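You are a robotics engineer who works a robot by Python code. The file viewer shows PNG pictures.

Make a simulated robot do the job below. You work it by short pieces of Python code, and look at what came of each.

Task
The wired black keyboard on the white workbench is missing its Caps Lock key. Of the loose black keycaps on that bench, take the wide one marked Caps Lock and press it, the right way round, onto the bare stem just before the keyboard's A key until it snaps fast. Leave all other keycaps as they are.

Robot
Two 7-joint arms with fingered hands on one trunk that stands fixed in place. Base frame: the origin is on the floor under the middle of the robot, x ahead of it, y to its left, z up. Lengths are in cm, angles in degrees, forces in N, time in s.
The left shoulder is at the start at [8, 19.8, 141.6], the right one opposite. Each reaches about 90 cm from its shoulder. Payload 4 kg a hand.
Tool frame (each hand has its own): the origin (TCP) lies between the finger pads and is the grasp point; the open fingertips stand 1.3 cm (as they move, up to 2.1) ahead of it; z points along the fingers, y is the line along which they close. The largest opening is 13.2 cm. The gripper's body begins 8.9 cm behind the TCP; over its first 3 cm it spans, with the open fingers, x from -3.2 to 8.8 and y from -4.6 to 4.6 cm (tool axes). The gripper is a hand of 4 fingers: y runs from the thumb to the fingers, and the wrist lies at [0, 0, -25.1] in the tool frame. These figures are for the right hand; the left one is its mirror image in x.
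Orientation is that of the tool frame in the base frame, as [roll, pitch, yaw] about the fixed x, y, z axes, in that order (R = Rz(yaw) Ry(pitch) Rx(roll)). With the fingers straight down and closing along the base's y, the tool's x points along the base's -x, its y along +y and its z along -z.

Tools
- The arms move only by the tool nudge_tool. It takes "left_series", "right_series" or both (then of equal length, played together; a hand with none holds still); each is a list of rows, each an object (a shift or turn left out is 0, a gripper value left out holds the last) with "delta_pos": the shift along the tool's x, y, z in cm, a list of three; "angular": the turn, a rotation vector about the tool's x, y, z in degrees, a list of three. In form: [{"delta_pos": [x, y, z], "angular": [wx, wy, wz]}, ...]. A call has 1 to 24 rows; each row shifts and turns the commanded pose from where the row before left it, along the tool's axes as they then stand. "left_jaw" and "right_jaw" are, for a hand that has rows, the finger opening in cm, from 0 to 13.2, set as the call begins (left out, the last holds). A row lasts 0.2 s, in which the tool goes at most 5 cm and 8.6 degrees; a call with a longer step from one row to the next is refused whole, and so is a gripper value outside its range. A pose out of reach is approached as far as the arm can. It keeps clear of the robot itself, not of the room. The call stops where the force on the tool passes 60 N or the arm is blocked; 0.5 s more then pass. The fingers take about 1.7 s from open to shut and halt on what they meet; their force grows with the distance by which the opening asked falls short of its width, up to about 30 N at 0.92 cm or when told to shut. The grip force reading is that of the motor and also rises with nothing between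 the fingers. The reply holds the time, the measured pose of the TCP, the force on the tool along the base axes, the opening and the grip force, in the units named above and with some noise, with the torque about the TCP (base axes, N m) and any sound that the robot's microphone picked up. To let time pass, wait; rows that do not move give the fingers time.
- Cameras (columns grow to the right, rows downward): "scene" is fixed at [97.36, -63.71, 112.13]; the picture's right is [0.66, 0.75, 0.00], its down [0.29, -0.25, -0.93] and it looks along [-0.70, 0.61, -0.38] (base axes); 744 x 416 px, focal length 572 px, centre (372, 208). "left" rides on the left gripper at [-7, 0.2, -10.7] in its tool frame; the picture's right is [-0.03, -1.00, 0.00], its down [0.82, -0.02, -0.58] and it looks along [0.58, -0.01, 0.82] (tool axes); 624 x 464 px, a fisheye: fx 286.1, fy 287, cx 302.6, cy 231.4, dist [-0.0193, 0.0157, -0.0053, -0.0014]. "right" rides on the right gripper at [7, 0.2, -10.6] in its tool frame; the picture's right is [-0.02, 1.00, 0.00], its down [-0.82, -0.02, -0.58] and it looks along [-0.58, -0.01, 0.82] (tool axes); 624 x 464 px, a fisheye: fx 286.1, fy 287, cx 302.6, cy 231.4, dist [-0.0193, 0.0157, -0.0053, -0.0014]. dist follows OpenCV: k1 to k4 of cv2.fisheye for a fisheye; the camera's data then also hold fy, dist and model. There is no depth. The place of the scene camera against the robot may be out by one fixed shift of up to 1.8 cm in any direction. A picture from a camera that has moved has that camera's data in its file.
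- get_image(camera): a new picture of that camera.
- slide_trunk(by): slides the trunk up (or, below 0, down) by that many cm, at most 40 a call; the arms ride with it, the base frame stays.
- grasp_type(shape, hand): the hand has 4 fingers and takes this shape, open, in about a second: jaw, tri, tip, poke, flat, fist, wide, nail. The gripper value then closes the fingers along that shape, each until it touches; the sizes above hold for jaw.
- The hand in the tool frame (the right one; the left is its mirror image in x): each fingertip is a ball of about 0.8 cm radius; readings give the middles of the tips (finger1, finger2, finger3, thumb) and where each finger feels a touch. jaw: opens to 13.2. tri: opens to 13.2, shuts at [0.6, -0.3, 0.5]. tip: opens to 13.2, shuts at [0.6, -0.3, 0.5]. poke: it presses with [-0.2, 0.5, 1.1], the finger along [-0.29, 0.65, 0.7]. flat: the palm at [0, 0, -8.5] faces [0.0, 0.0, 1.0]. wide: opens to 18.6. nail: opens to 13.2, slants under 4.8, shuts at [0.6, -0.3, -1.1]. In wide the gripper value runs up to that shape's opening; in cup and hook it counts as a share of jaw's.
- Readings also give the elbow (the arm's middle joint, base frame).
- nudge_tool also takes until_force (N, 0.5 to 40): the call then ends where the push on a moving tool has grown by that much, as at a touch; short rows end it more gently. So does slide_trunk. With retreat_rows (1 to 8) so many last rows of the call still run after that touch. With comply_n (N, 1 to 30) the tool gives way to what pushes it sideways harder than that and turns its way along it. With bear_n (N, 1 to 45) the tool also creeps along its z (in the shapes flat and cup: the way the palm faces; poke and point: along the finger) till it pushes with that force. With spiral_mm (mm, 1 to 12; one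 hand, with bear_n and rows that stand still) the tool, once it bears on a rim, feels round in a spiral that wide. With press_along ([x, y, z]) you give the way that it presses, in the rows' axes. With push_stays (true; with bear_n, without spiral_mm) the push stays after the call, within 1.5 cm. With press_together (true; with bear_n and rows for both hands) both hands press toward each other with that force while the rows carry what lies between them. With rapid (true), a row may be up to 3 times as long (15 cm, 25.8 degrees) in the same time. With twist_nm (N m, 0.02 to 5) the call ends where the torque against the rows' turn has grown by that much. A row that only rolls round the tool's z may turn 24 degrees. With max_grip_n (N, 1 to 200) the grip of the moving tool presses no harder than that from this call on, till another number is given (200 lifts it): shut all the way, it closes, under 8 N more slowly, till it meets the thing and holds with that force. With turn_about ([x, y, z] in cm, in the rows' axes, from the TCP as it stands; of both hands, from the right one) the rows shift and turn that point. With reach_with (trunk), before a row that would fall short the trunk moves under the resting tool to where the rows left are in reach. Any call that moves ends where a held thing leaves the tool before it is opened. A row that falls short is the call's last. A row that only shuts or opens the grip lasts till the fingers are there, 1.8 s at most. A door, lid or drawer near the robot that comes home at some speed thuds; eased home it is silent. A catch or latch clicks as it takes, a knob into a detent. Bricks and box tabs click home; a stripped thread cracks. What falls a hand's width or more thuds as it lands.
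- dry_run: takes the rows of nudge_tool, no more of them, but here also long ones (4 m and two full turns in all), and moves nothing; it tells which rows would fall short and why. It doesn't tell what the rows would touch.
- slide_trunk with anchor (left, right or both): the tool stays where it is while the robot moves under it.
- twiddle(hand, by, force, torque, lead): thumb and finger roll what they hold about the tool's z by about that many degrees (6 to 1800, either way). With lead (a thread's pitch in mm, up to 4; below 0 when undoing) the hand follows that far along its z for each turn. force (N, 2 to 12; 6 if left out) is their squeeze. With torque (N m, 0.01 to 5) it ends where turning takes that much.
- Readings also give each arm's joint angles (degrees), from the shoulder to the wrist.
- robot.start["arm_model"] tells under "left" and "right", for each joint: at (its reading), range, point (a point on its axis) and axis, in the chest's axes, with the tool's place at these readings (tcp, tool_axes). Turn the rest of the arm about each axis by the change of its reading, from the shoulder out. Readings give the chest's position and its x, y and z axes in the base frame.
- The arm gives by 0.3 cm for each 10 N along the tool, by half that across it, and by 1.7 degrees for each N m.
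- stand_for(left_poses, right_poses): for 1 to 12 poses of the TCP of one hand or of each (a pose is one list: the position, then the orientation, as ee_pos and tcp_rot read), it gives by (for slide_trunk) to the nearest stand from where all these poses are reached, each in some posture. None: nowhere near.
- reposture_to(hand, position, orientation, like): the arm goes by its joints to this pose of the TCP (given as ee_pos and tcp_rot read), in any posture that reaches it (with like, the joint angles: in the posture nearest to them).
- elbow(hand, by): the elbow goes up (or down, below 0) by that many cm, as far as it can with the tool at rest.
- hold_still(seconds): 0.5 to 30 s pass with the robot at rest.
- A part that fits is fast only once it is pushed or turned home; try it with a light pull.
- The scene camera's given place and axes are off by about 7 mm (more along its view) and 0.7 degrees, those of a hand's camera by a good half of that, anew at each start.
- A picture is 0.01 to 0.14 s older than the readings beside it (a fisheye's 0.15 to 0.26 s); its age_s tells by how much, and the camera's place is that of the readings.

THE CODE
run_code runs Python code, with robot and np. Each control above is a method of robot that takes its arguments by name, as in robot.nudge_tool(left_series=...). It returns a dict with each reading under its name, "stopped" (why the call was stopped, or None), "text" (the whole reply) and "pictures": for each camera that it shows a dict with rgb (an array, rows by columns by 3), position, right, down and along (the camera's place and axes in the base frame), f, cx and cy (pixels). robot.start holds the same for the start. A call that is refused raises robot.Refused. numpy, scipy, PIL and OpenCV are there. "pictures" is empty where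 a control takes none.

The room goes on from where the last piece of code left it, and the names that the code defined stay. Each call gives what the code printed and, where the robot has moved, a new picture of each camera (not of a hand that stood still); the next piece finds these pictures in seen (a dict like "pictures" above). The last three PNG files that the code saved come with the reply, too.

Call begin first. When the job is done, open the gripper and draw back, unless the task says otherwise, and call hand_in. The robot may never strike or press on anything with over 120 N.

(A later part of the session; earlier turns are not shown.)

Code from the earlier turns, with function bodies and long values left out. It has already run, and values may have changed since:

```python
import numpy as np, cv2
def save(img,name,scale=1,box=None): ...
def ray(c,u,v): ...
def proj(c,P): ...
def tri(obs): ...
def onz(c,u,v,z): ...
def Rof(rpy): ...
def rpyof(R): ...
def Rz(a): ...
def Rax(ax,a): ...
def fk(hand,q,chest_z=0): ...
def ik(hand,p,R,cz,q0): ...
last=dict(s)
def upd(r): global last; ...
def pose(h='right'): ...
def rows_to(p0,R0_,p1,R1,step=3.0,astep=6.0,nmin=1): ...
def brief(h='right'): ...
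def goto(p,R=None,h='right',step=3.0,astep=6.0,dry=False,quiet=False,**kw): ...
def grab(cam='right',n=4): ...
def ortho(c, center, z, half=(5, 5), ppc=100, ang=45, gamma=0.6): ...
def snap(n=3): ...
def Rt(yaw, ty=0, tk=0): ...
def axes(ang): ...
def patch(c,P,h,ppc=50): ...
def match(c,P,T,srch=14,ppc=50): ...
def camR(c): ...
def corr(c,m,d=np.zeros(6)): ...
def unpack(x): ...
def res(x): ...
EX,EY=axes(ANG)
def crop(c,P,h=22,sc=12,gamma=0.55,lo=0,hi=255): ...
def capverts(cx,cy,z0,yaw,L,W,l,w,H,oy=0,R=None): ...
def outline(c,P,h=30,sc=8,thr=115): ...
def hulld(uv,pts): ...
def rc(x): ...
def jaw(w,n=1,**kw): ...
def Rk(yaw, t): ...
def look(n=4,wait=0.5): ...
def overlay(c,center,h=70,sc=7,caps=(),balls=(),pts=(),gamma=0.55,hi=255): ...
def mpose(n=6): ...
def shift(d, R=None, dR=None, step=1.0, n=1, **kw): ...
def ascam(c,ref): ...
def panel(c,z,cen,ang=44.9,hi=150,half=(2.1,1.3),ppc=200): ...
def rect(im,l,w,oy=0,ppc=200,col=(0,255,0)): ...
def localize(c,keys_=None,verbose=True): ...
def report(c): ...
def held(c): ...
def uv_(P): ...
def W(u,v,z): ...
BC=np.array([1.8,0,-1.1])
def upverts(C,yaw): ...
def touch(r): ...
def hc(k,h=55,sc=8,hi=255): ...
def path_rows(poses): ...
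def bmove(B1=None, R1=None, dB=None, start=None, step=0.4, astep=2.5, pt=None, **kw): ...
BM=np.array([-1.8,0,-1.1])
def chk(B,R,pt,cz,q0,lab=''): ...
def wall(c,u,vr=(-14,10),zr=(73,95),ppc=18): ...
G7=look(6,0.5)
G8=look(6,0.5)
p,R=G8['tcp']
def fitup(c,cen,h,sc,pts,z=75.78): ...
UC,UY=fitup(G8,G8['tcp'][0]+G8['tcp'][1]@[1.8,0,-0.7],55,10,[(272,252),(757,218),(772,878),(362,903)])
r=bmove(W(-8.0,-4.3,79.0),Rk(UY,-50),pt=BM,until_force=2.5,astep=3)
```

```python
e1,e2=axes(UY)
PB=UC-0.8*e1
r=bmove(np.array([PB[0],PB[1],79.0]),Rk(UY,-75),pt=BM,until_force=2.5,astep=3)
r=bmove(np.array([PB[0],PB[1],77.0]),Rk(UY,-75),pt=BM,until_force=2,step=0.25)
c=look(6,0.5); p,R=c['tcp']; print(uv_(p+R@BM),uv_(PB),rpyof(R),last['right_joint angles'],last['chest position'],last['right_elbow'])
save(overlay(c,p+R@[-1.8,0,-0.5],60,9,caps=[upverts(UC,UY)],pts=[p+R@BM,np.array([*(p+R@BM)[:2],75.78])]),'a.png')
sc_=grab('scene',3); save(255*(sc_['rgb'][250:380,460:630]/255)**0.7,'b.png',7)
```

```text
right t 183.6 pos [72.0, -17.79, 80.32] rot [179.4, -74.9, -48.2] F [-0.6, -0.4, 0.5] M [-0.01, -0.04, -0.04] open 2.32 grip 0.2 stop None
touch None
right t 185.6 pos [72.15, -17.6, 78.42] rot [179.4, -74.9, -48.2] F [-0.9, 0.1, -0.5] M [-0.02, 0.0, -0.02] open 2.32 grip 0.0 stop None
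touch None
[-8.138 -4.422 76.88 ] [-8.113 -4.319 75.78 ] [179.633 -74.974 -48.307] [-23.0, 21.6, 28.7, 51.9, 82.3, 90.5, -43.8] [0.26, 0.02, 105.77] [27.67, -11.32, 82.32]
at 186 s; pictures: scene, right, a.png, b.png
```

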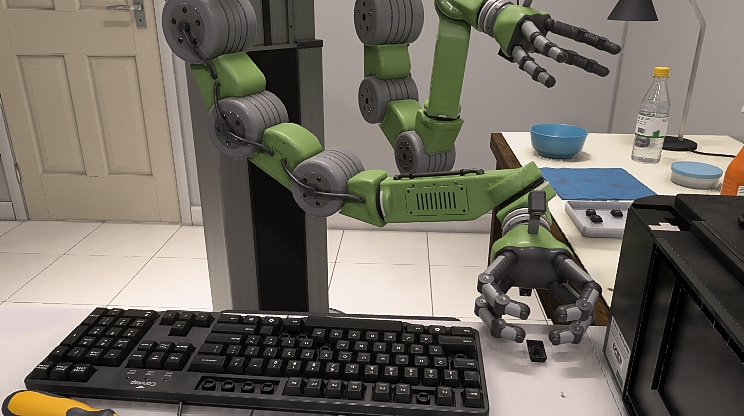

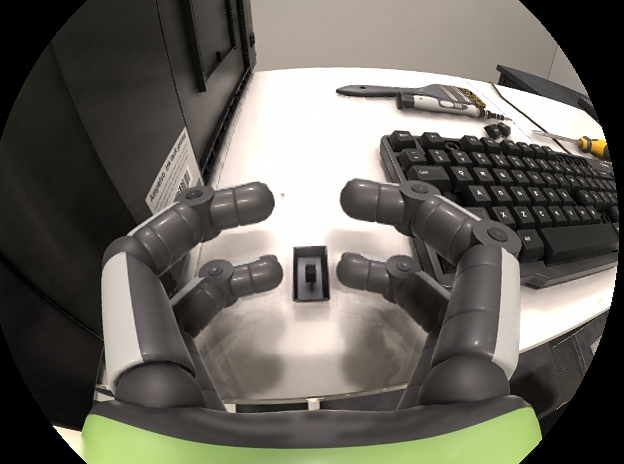

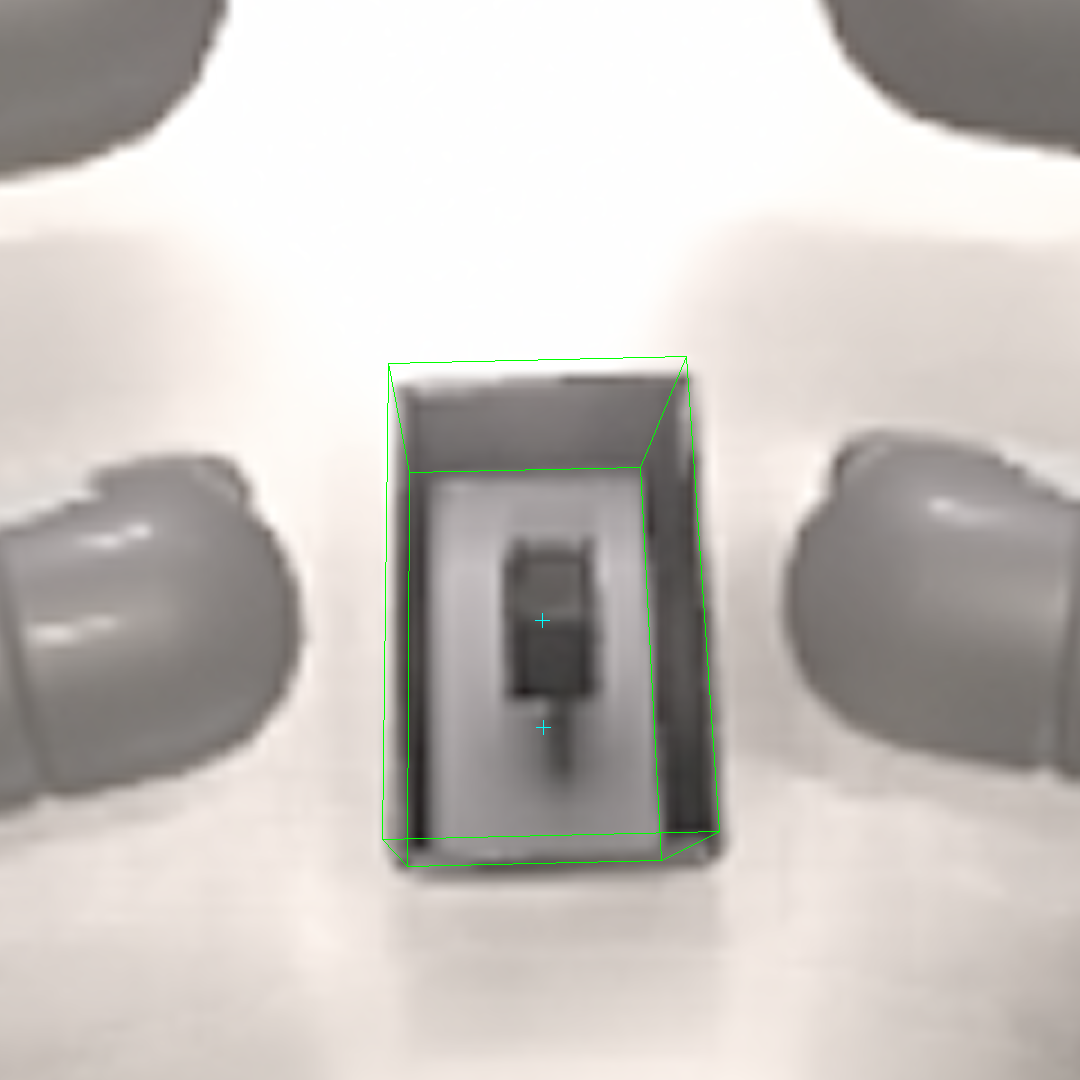

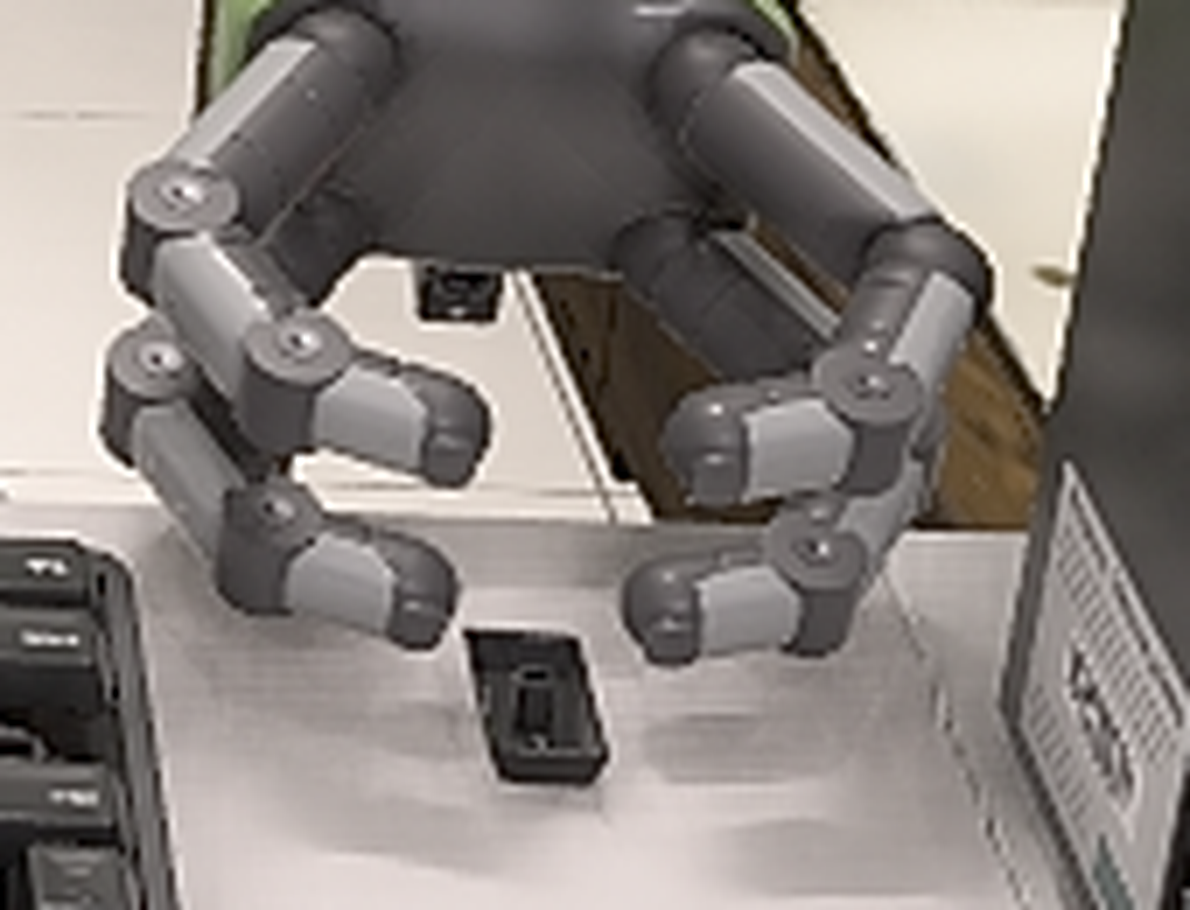

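```python
r=bmove(dB=np.array([0,0,-1.0])+0.05*e2*-1,pt=BM,until_force=1.2,step=0.06)
c=look(8,0.5); p,R=c['tcp']; print(uv_(p+R@BM),last.get('right_mean force'))
save(overlay(c,p+R@[-1.8,0,-0.5],60,9,caps=[upverts(UC,UY)],pts=[p+R@BM]),'a.png')
sc_=grab('scene',3); save(255*(sc_['rgb'][250:380,460:630]/255)**0.7,'b.png',7)
```

```text
right t 189.6 pos [72.05, -17.75, 77.34] rot [179.4, -74.9, -48.1] F [0.5, 0.1, -0.4] M [0.02, 0.01, 0.04] open 2.32 grip 0.1 stop None
touch None
[-8.197 -4.442 75.912] [0.06, 0.32, -0.04]
at 190 s; pictures: scene, right, a.png, b.png
```

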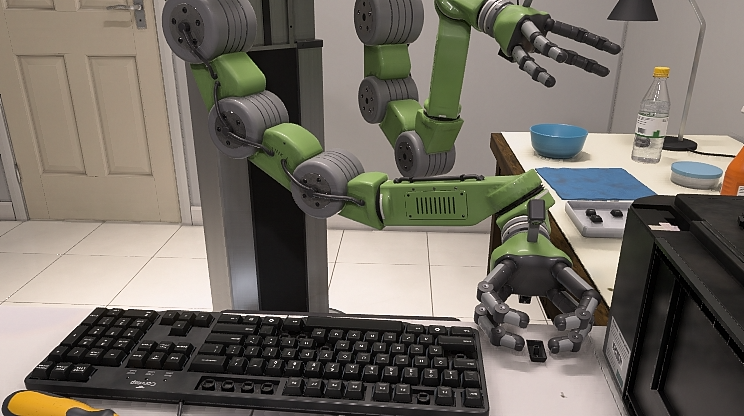

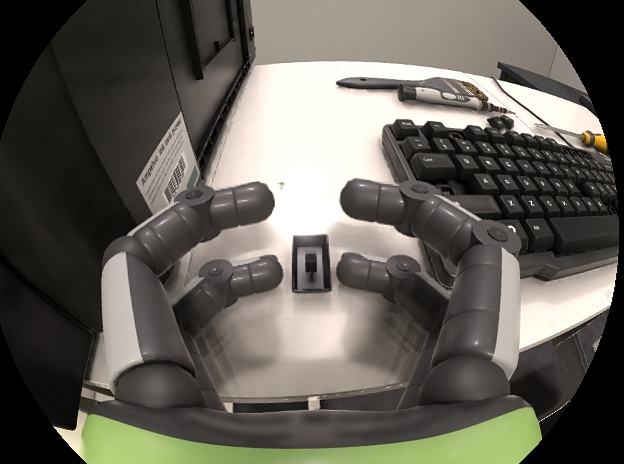

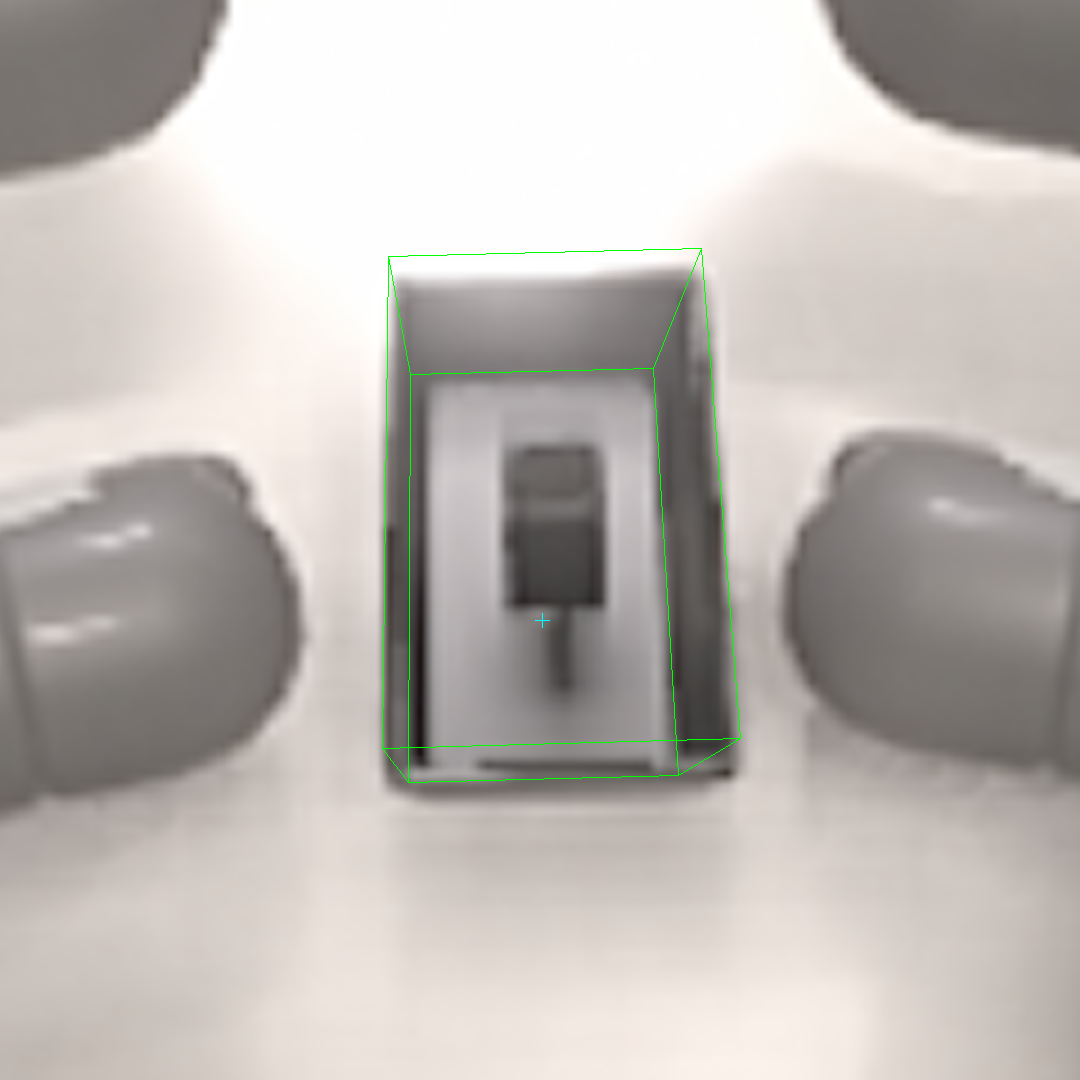

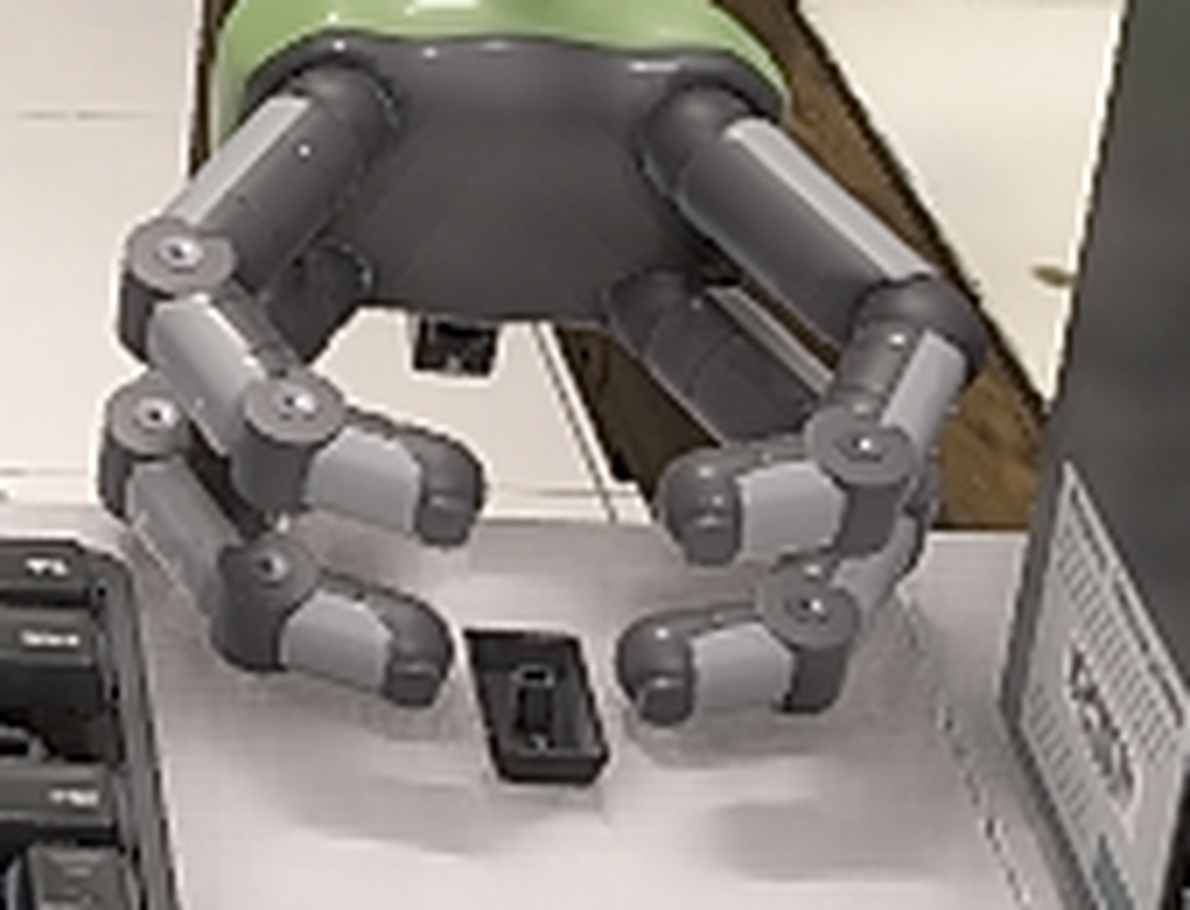

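```python
r=bmove(dB=np.array([0,0,-0.07])+0.12*R[:,1],pt=BM,until_force=1.2,step=0.07)
r=jaw(0.0,6,max_grip_n=2); print(last['right_fingertips'],touch(r),last['right_opening'],last['right_grip_force'])
F1=look(8,0.5); p,R=F1['tcp']; print(uv_(p+R@BM))
r=bmove(dB=[0,0,0.6],pt=BM,step=0.15)
F2=look(3,0.5)
def hm(k,h=55,sc=8,hi=255): return crop(k,k['tcp'][0]+k['tcp'][1]@[-1.8,0,-0.3],h,sc,0.6,0,hi)[0]
save(np.hstack([hm(F1),hm(F2)]),'a.png')
```

```text
right t 190.8 pos [72.07, -17.75, 77.31] rot [179.4, -74.9, -48.2] F [-0.4, -0.7, 0.0] M [0.01, -0.03, -0.02] open 2.32 grip 0.1 stop None
touch None
[[1.84, 0.53, -1.06], [-1.77, 1.55, -1.09], [-1.89, -1.58, -1.08], [1.8, -0.82, -1.03]] [None, [-1.89, 0.85, -1.12], [-1.98, -0.87, -1.11], None] 0.46 2.3
[-8.218 -4.31  75.855]
right t 195.2 pos [72.08, -17.81, 77.85] rot [179.4, -74.8, -48.2] F [0.4, -0.2, -0.4] M [0.0, 0.03, 0.0] open 0.46 grip 2.2 stop None
touch [None, [-1.87, 0.93, -1.17], [-1.94, -0.91, -1.07], None]
at 196 s; pictures: scene, right, a.png
```

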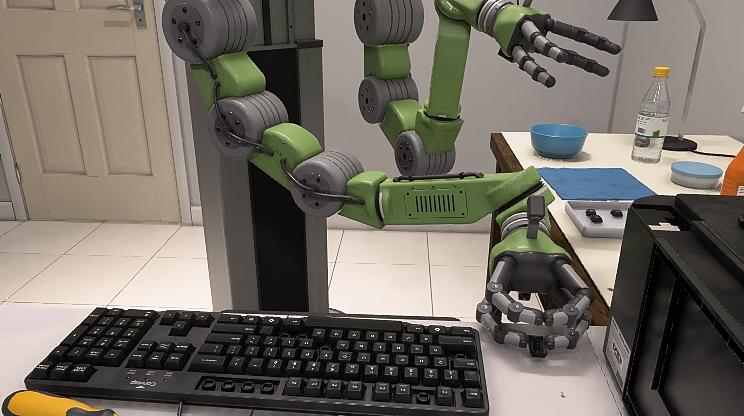

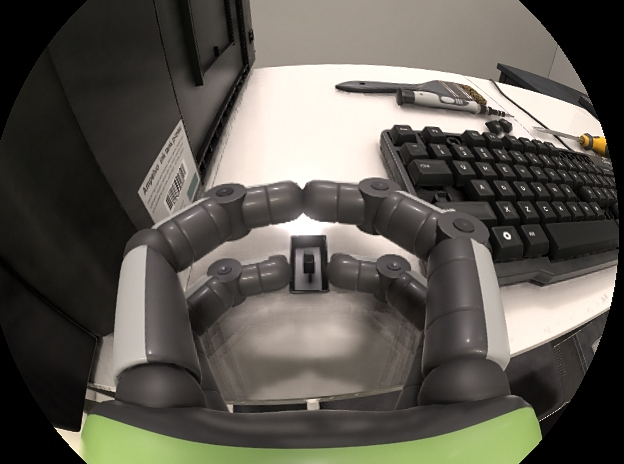

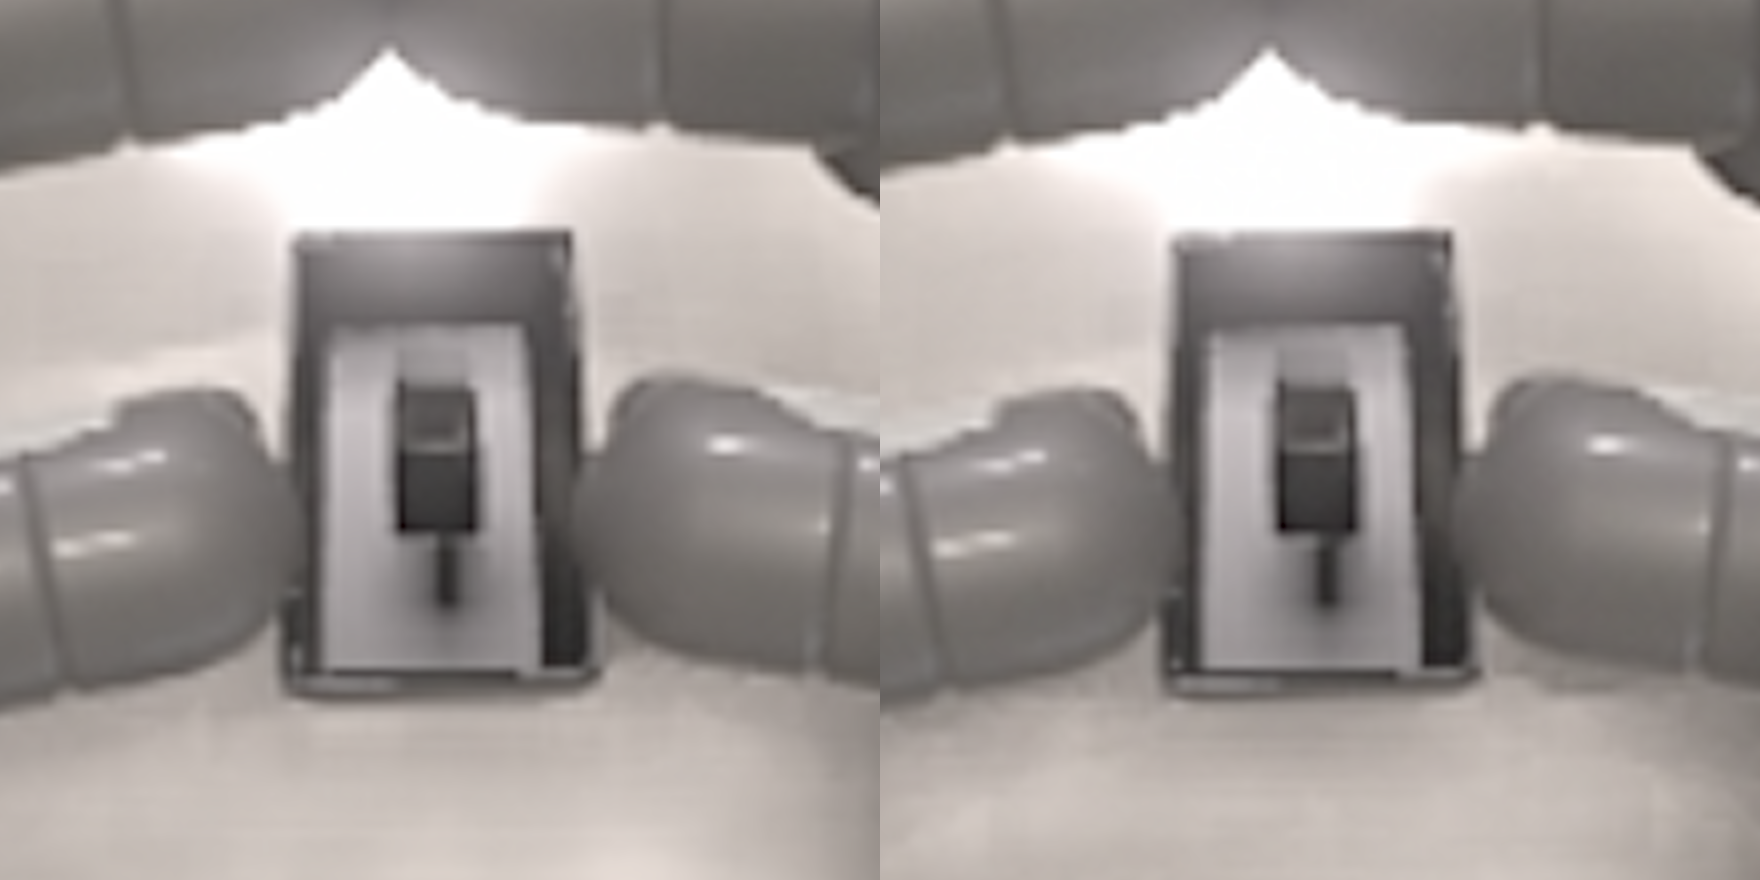

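```python
r=bmove(W(-7.8,-4.0,77.7),Rk(UY,-70),pt=BM,step=0.25)
r=bmove(W(-7.5,-3.5,77.7),Rk(UY,-30),pt=BM,astep=2.5,until_force=2.5)
if not r['stopped']: r=bmove(W(-7.0,-3.5,77.7),Rk(UY,-3),pt=BM,astep=2.5,until_force=2.5)
F3=look(6,0.5); p,R=F3['tcp']; print(uv_(p+R@BM),rpyof(R),last['right_joint angles'],last['chest position'])
save(np.hstack([hm(F2),hm(F3)]),'a.png')
def scn(box=(470,290,600,380),sc=8):
    k=grab('scene',3); return cv2.resize((255*(k['rgb'][box[1]:box[3],box[0]:box[2]]/255)**0.6).astype(np.uint8),None,fx=sc,fy=sc,interpolation=cv2.INTER_CUBIC)
save(scn(),'b.png')
```

```text
right t 197.2 pos [72.22, -18.44, 79.03] rot [-179.3, -70.0, -49.5] F [-1.0, -0.4, 0.7] M [0.01, -0.01, 0.01] open 0.46 grip 2.3 stop None
touch [None, [-1.91, 0.86, -1.11], [-1.99, -0.89, -1.1], None]
right t 200.8 pos [72.6, -19.38, 77.63] rot [-179.8, -30.1, -48.9] F [0.5, 0.1, 0.0] M [0.0, -0.01, 0.02] open 0.46 grip 2.0 stop None
touch [None, [-1.9, 0.92, -1.01], [-1.94, -0.94, -1.07], None]
right t 203.5 pos [72.02, -19.44, 76.58] rot [-180.0, -2.8, -48.6] F [0.6, 0.4, -0.2] M [-0.01, 0.01, 0.0] open 0.46 grip 2.5 stop None
touch [None, [-1.91, 0.89, -1.14], [-1.88, -0.85, -1.05], None]
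[-6.952 -3.313 77.651] [179.992  -2.918 -48.679] [-1.1, 64.5, 16.7, 20.0, 135.1, 123.0, -83.2] [0.34, -0.09, 105.85]
at 204 s; pictures: scene, right, a.png, b.png
```

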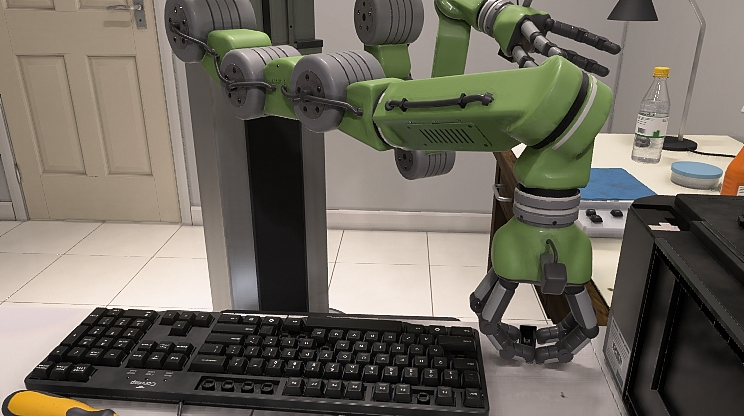

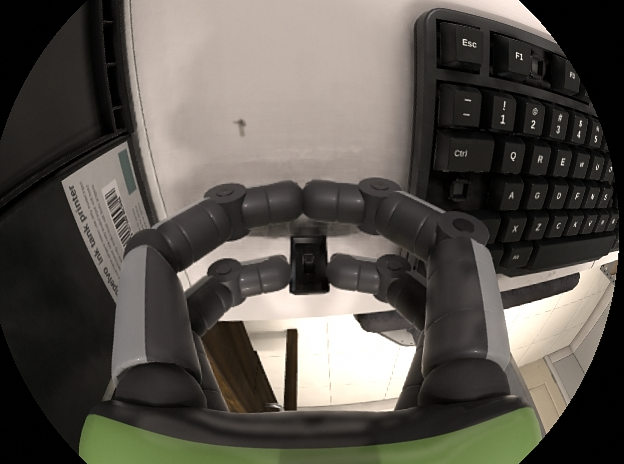

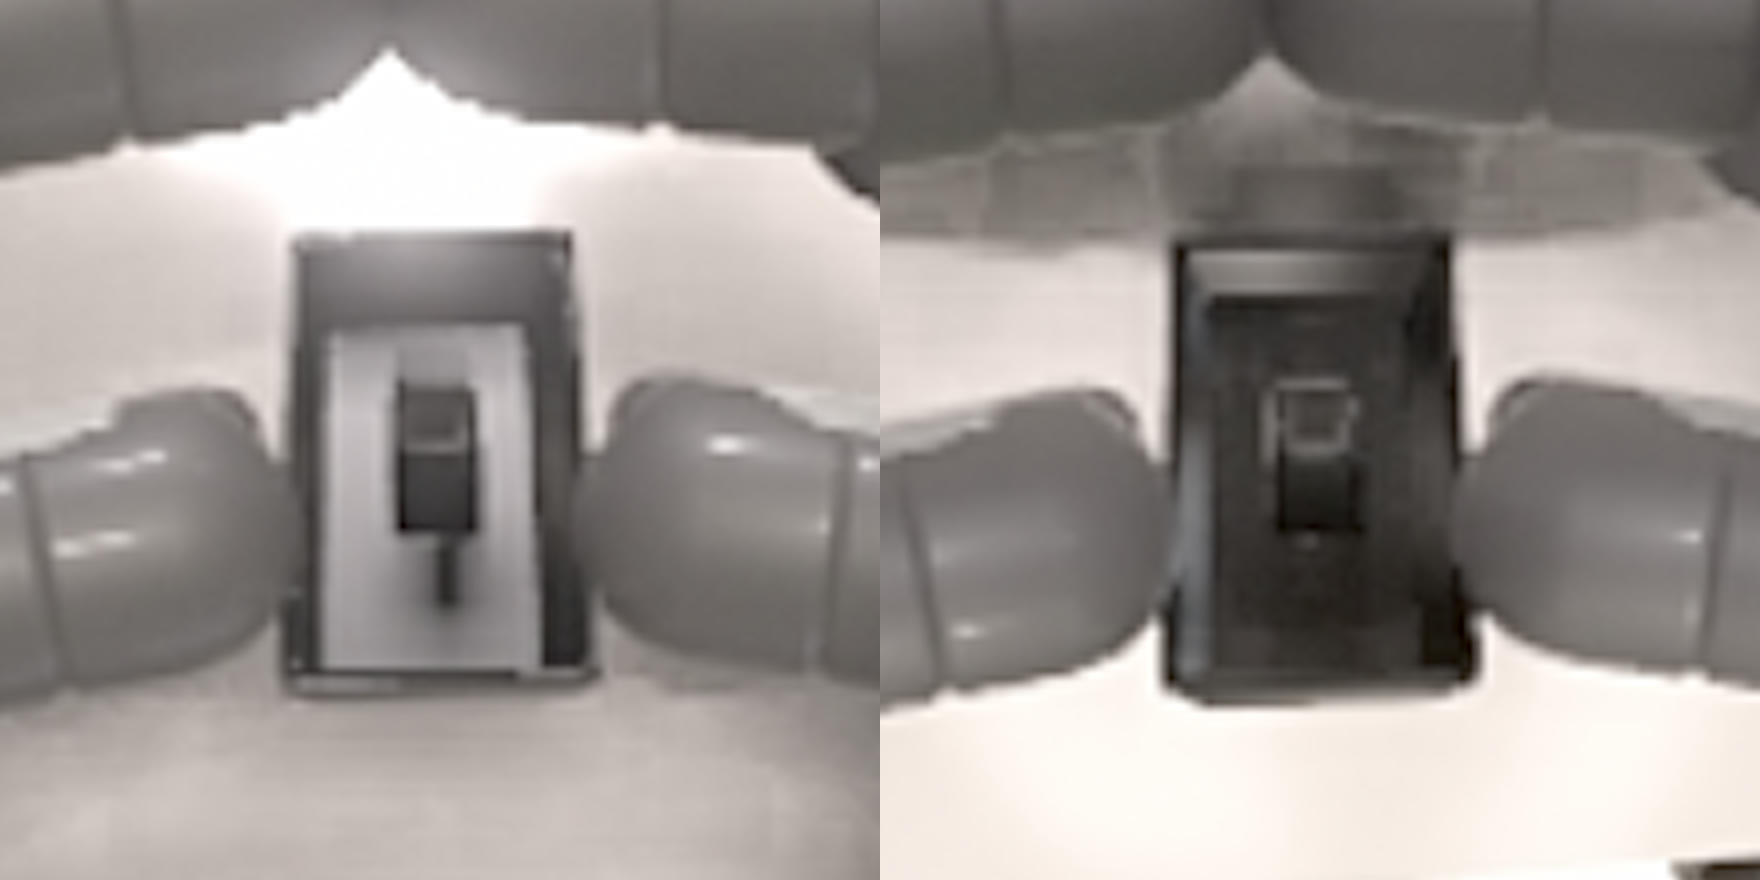

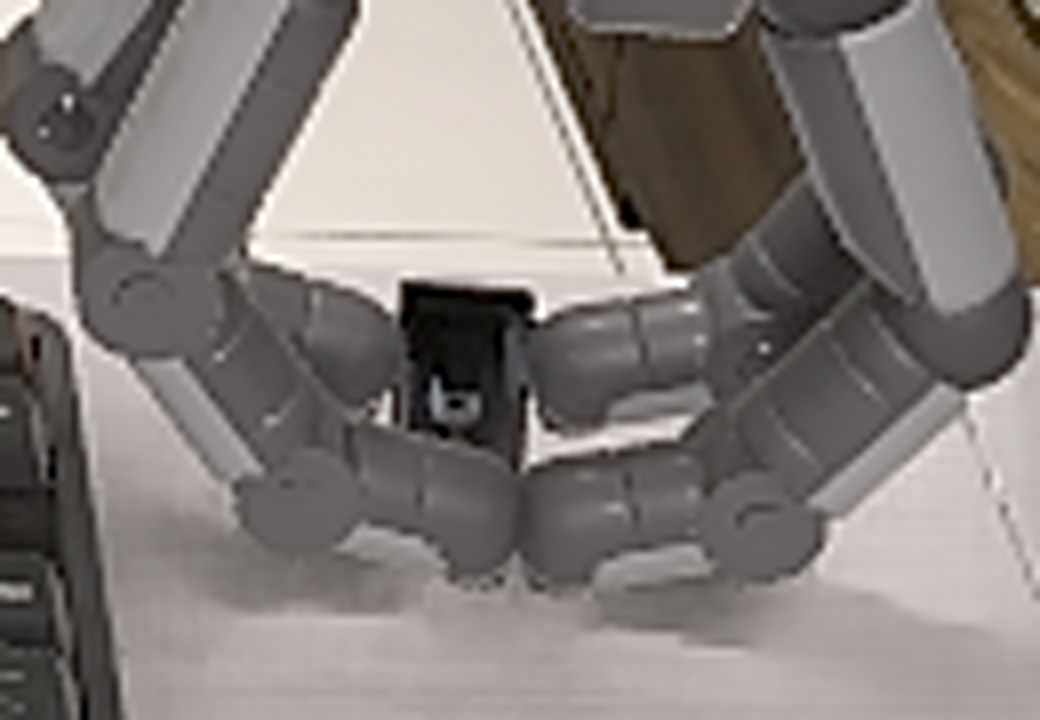

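```python
def mf(sec=1.5):
    r=upd(robot.hold_still(seconds=sec)); F=np.array(r['right_mean force']); return np.array([F@EX,F@EY,F[2]]),r
r=bmove(W(-7.4,-4.0,77.55),Rk(UY,-5),pt=BM,step=0.2)
for i in range(8):
    r=bmove(dB=[0,0,-0.08],pt=BM,step=0.04)
    F,r=mf(); p,R=mpose(); print(i,uv_(p+R@BM),F)
    if F[2]>0.7: break
F4=look(4,0.5)
save(np.hstack([hm(F3),hm(F4)]),'a.png')
```

```text
right t 205.3 pos [71.93, -18.71, 76.54] rot [179.8, -4.8, -48.7] F [0.6, -0.3, 0.2] M [0.01, 0.02, 0.0] open 0.46 grip 2.4 stop None
touch [None, [-1.89, 0.9, -1.09], [-1.81, -0.86, -1.14], None]
right t 205.9 pos [71.94, -18.62, 76.32] rot [179.8, -4.7, -48.7] F [0.5, 0.1, 0.0] M [-0.03, -0.02, 0.0] open 0.46 grip 1.9 stop None
touch [None, [-2.01, 0.92, -1.01], [-1.81, -0.9, -1.09], None]
0 [-7.385 -4.123 77.395] [ 0.044  0.136 -0.1  ]
right t 207.9 pos [71.96, -18.62, 76.37] rot [179.8, -4.7, -48.7] F [0.3, 0.2, 0.7] M [0.01, 0.02, 0.0] open 0.46 grip 1.8 stop None
touch [None, [-1.87, 0.85, -1.14], [-1.9, -0.94, -1.0], None]
1 [-7.385 -4.123 77.395] [ 0.046  0.08  -0.15 ]
right t 210.1 pos [71.89, -18.65, 76.3] rot [179.8, -4.7, -48.7] F [-0.2, -0.2, 0.4] M [-0.04, 0.0, -0.03] open 0.46 grip 1.6 stop None
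touch [None, [-1.87, 0.84, -1.08], [-1.92, -0.89, -1.08], None]
2 [-7.435 -4.121 77.337] [-0.171  0.036  0.09 ]
right t 212.3 pos [71.9, -18.64, 76.19] rot [179.8, -4.7, -48.7] F [0.7, 0.1, 0.6] M [-0.01, 0.0, 0.02] open 0.46 grip 2.3 stop None
touch [None, [-1.89, 0.93, -1.03], [-1.83, -0.89, -1.16], None]
3 [-7.482 -4.047 77.255] [ 0.1   -0.024  0.02 ]
right t 214.5 pos [72.0, -18.62, 76.18] rot [179.8, -4.7, -48.7] F [0.5, -0.2, 1.0] M [0.03, 0.0, 0.02] open 0.46 grip 2.6 stop None
touch [None, [-1.92, 0.8, -1.05], [-1.94, -0.87, -1.07], None]
4 [-7.479 -3.95  77.287] [0.273 0.088 0.73 ]
at 216 s; pictures: scene, right, a.png
```

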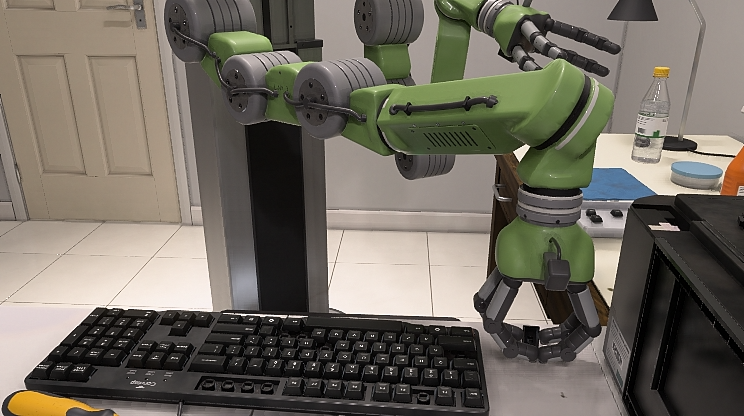

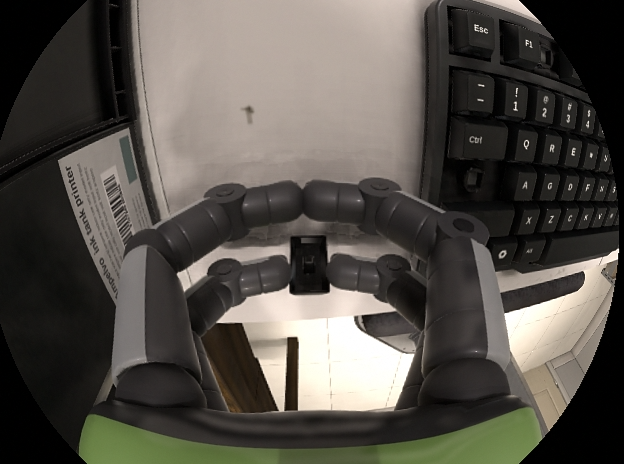

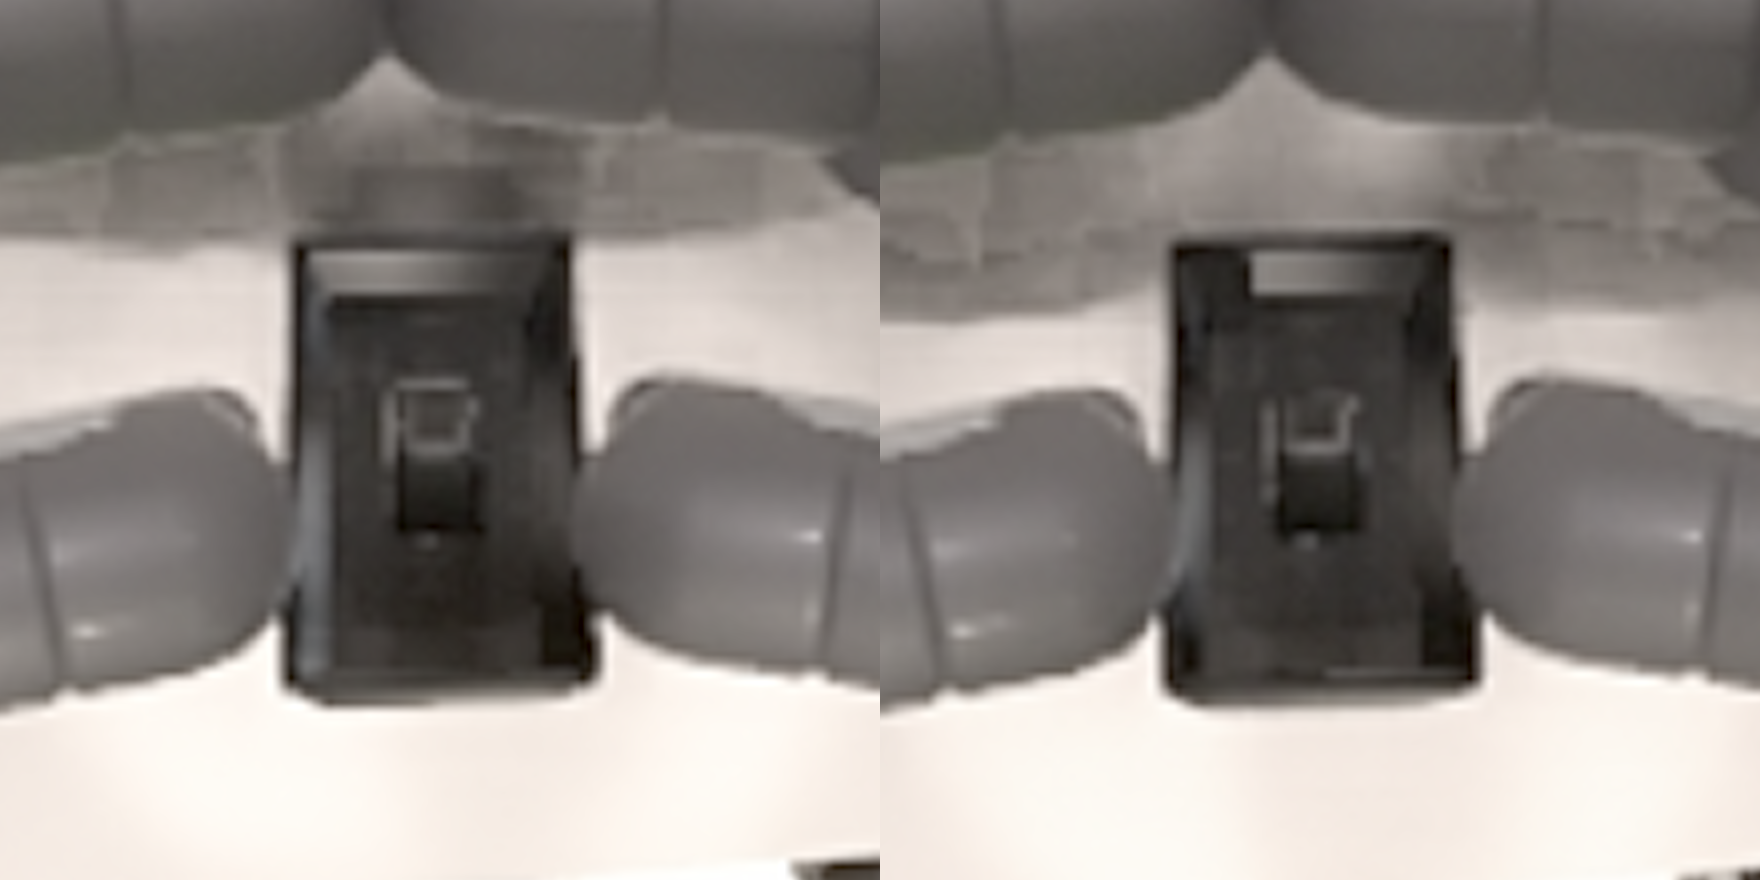

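```python
ims=[]
for i in range(3):
    r=bmove(dB=0.3*e1,pt=BM,step=0.06)
    F,r=mf(); k=look(4,0.5); p,R=k['tcp']; print(i,uv_(p+R@BM),F); ims.append(hm(k,50,6))
    if np.linalg.norm(F)>2.6: break
save(np.hstack(ims),'a.png'); save(scn(),'b.png')
```

```text
right t 217.5 pos [72.14, -18.81, 76.23] rot [179.8, -4.7, -48.7] F [-0.4, -0.1, 0.9] M [0.0, 0.03, -0.01] open 0.47 grip 1.9 stop None
touch [None, [-1.87, 0.89, -1.1], [-1.89, -0.94, -1.07], None]
0 [-7.35  -3.752 77.174] [ 0.33  -0.129  0.61 ]
right t 220.9 pos [72.36, -19.09, 76.25] rot [179.8, -4.7, -48.7] F [-0.2, 1.1, -1.1] M [-0.02, -0.03, 0.01] open 0.46 grip 1.7 stop None
touch [None, [-1.91, 0.82, -1.11], [-1.85, -0.87, -1.12], None]
1 [-7.717 -3.359 77.237] [-0.062 -0.229  0.24 ]
right t 224.8 pos [72.55, -19.39, 76.23] rot [179.9, -4.7, -48.7] F [-0.4, 0.2, -0.4] M [0.04, -0.02, -0.01] open 0.46 grip 1.9 stop None
touch [None, [-1.99, 0.92, -1.06], [-1.84, -0.88, -1.16], None]
2 [-7.433 -3.107 77.236] [ 0.043 -0.189 -0.06 ]
at 227 s; pictures: scene, right, a.png, b.png
```

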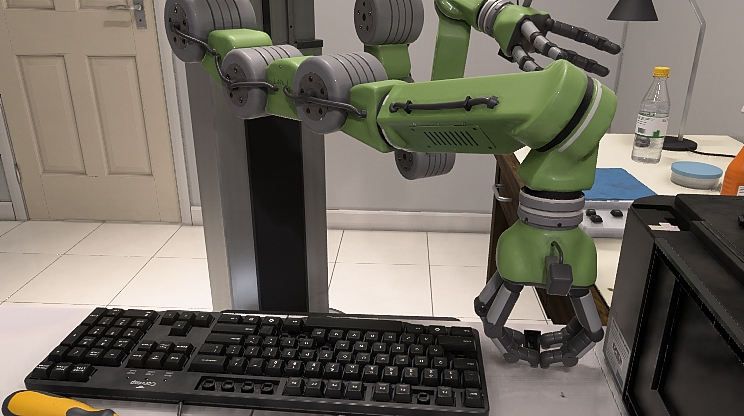

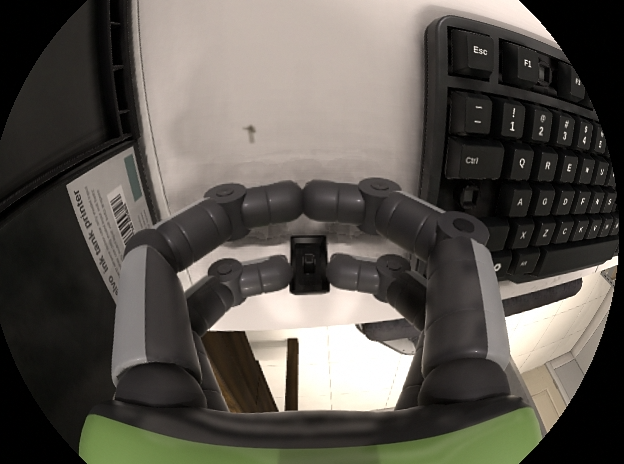

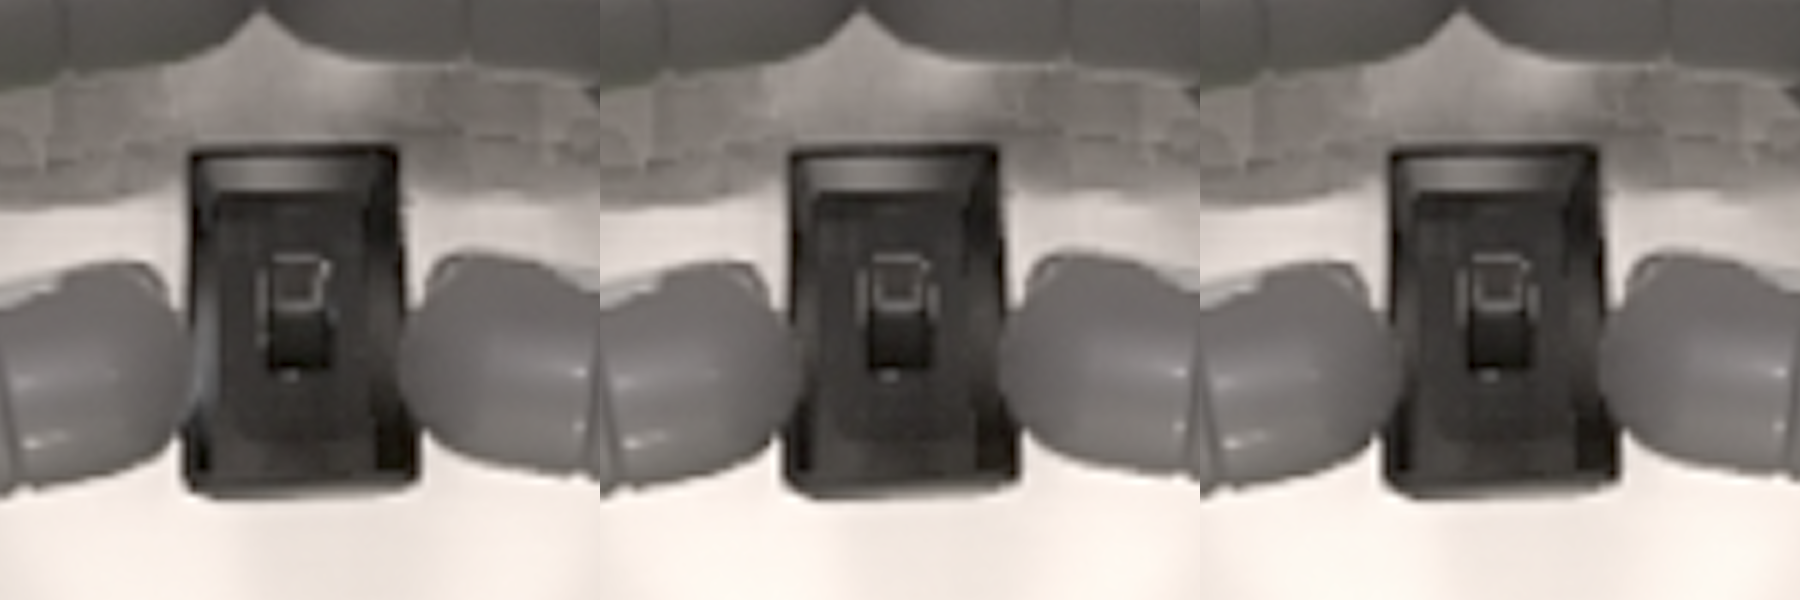

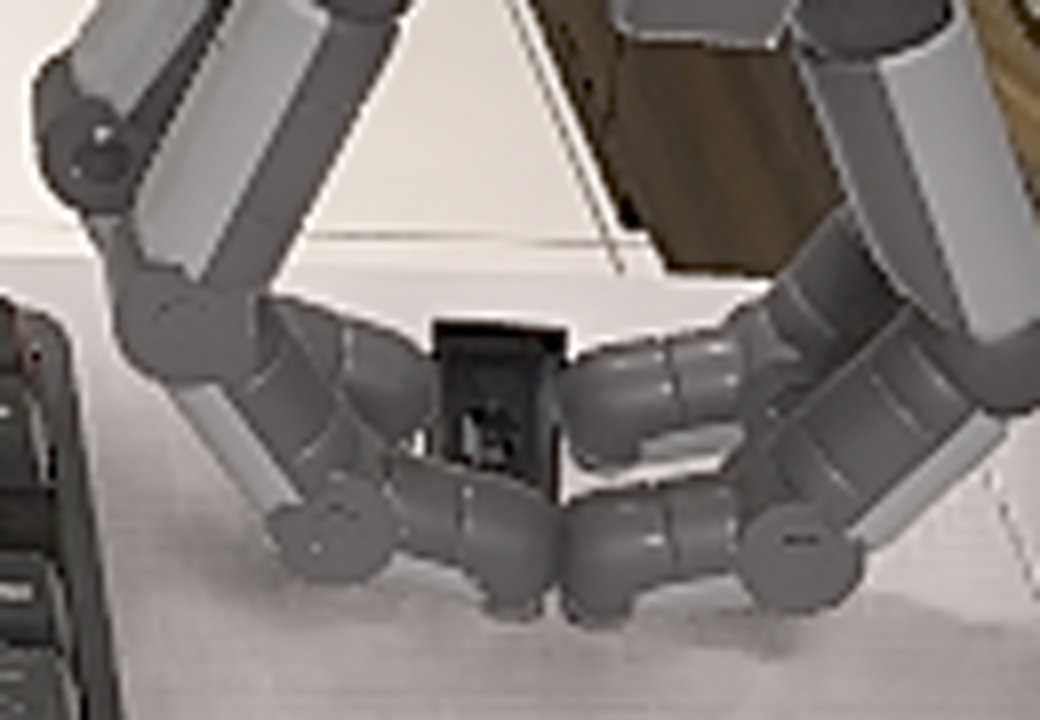

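```python
r=bmove(dB=[0,0,1.4],pt=BM,step=0.2)
r=bmove(W(-7.2,-3.0,78.8),Rk(90,0),pt=BM,astep=3,until_force=2.5)
if not r['stopped']: r=bmove(W(-8.3,-1.5,78.8),Rk(42.8,5),pt=BM,astep=3,until_force=2.5)
if not r['stopped']: r=bmove(W(-8.8,-0.5,77.8),Rk(42.8,19),pt=BM,astep=2,step=0.2,until_force=2)
F5=look(6,0.5); p,R=F5['tcp']; print(uv_(p+R@BM),uv_(p+R@BC),rpyof(R),last['right_joint angles'],last['chest position'])
save(np.hstack([hm(F4),hm(F5)]),'a.png'); save(scn((480,320,610,400)),'b.png')
```

```text
right t 228.7 pos [72.56, -19.11, 77.66] rot [179.8, -4.8, -48.7] F [0.3, -1.4, -0.6] M [0.02, 0.05, -0.03] open 0.46 grip 1.7 stop None
touch [None, [-1.95, 0.91, -1.06], [-1.86, -0.94, -1.17], None]
right t 231.9 pos [71.37, -20.21, 77.58] rot [-179.6, -0.1, -89.8] F [0.6, -0.4, 0.1] M [-0.01, 0.02, 0.02] open 0.46 grip 2.4 stop None
touch [None, [-1.87, 0.96, -1.16], [-1.9, -0.94, -1.16], None]
right t 235.6 pos [71.84, -19.8, 77.32] rot [179.6, 4.6, -137.0] F [-0.3, -1.2, 0.3] M [0.01, 0.0, 0.0] open 0.46 grip 2.1 stop None
touch [None, [-1.92, 0.93, -1.13], [-1.96, -0.9, -1.04], None]
right t 237.9 pos [73.31, -20.08, 76.3] rot [-179.9, 19.0, -137.4] F [-0.4, -1.1, -0.4] M [-0.02, -0.02, 0.0] open 0.46 grip 1.7 stop None
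touch [None, [-1.86, 0.89, -1.16], [-1.94, -0.93, -1.14], None]
[-8.828 -0.445 78.071] [-5.426 -0.454 76.896] [-179.799   19.055 -137.35 ] [5.6, 51.8, 11.6, 50.7, 150.2, 125.3, 2.0] [0.33, -0.11, 105.85]
at 238 s; pictures: scene, right, a.png, b.png
```

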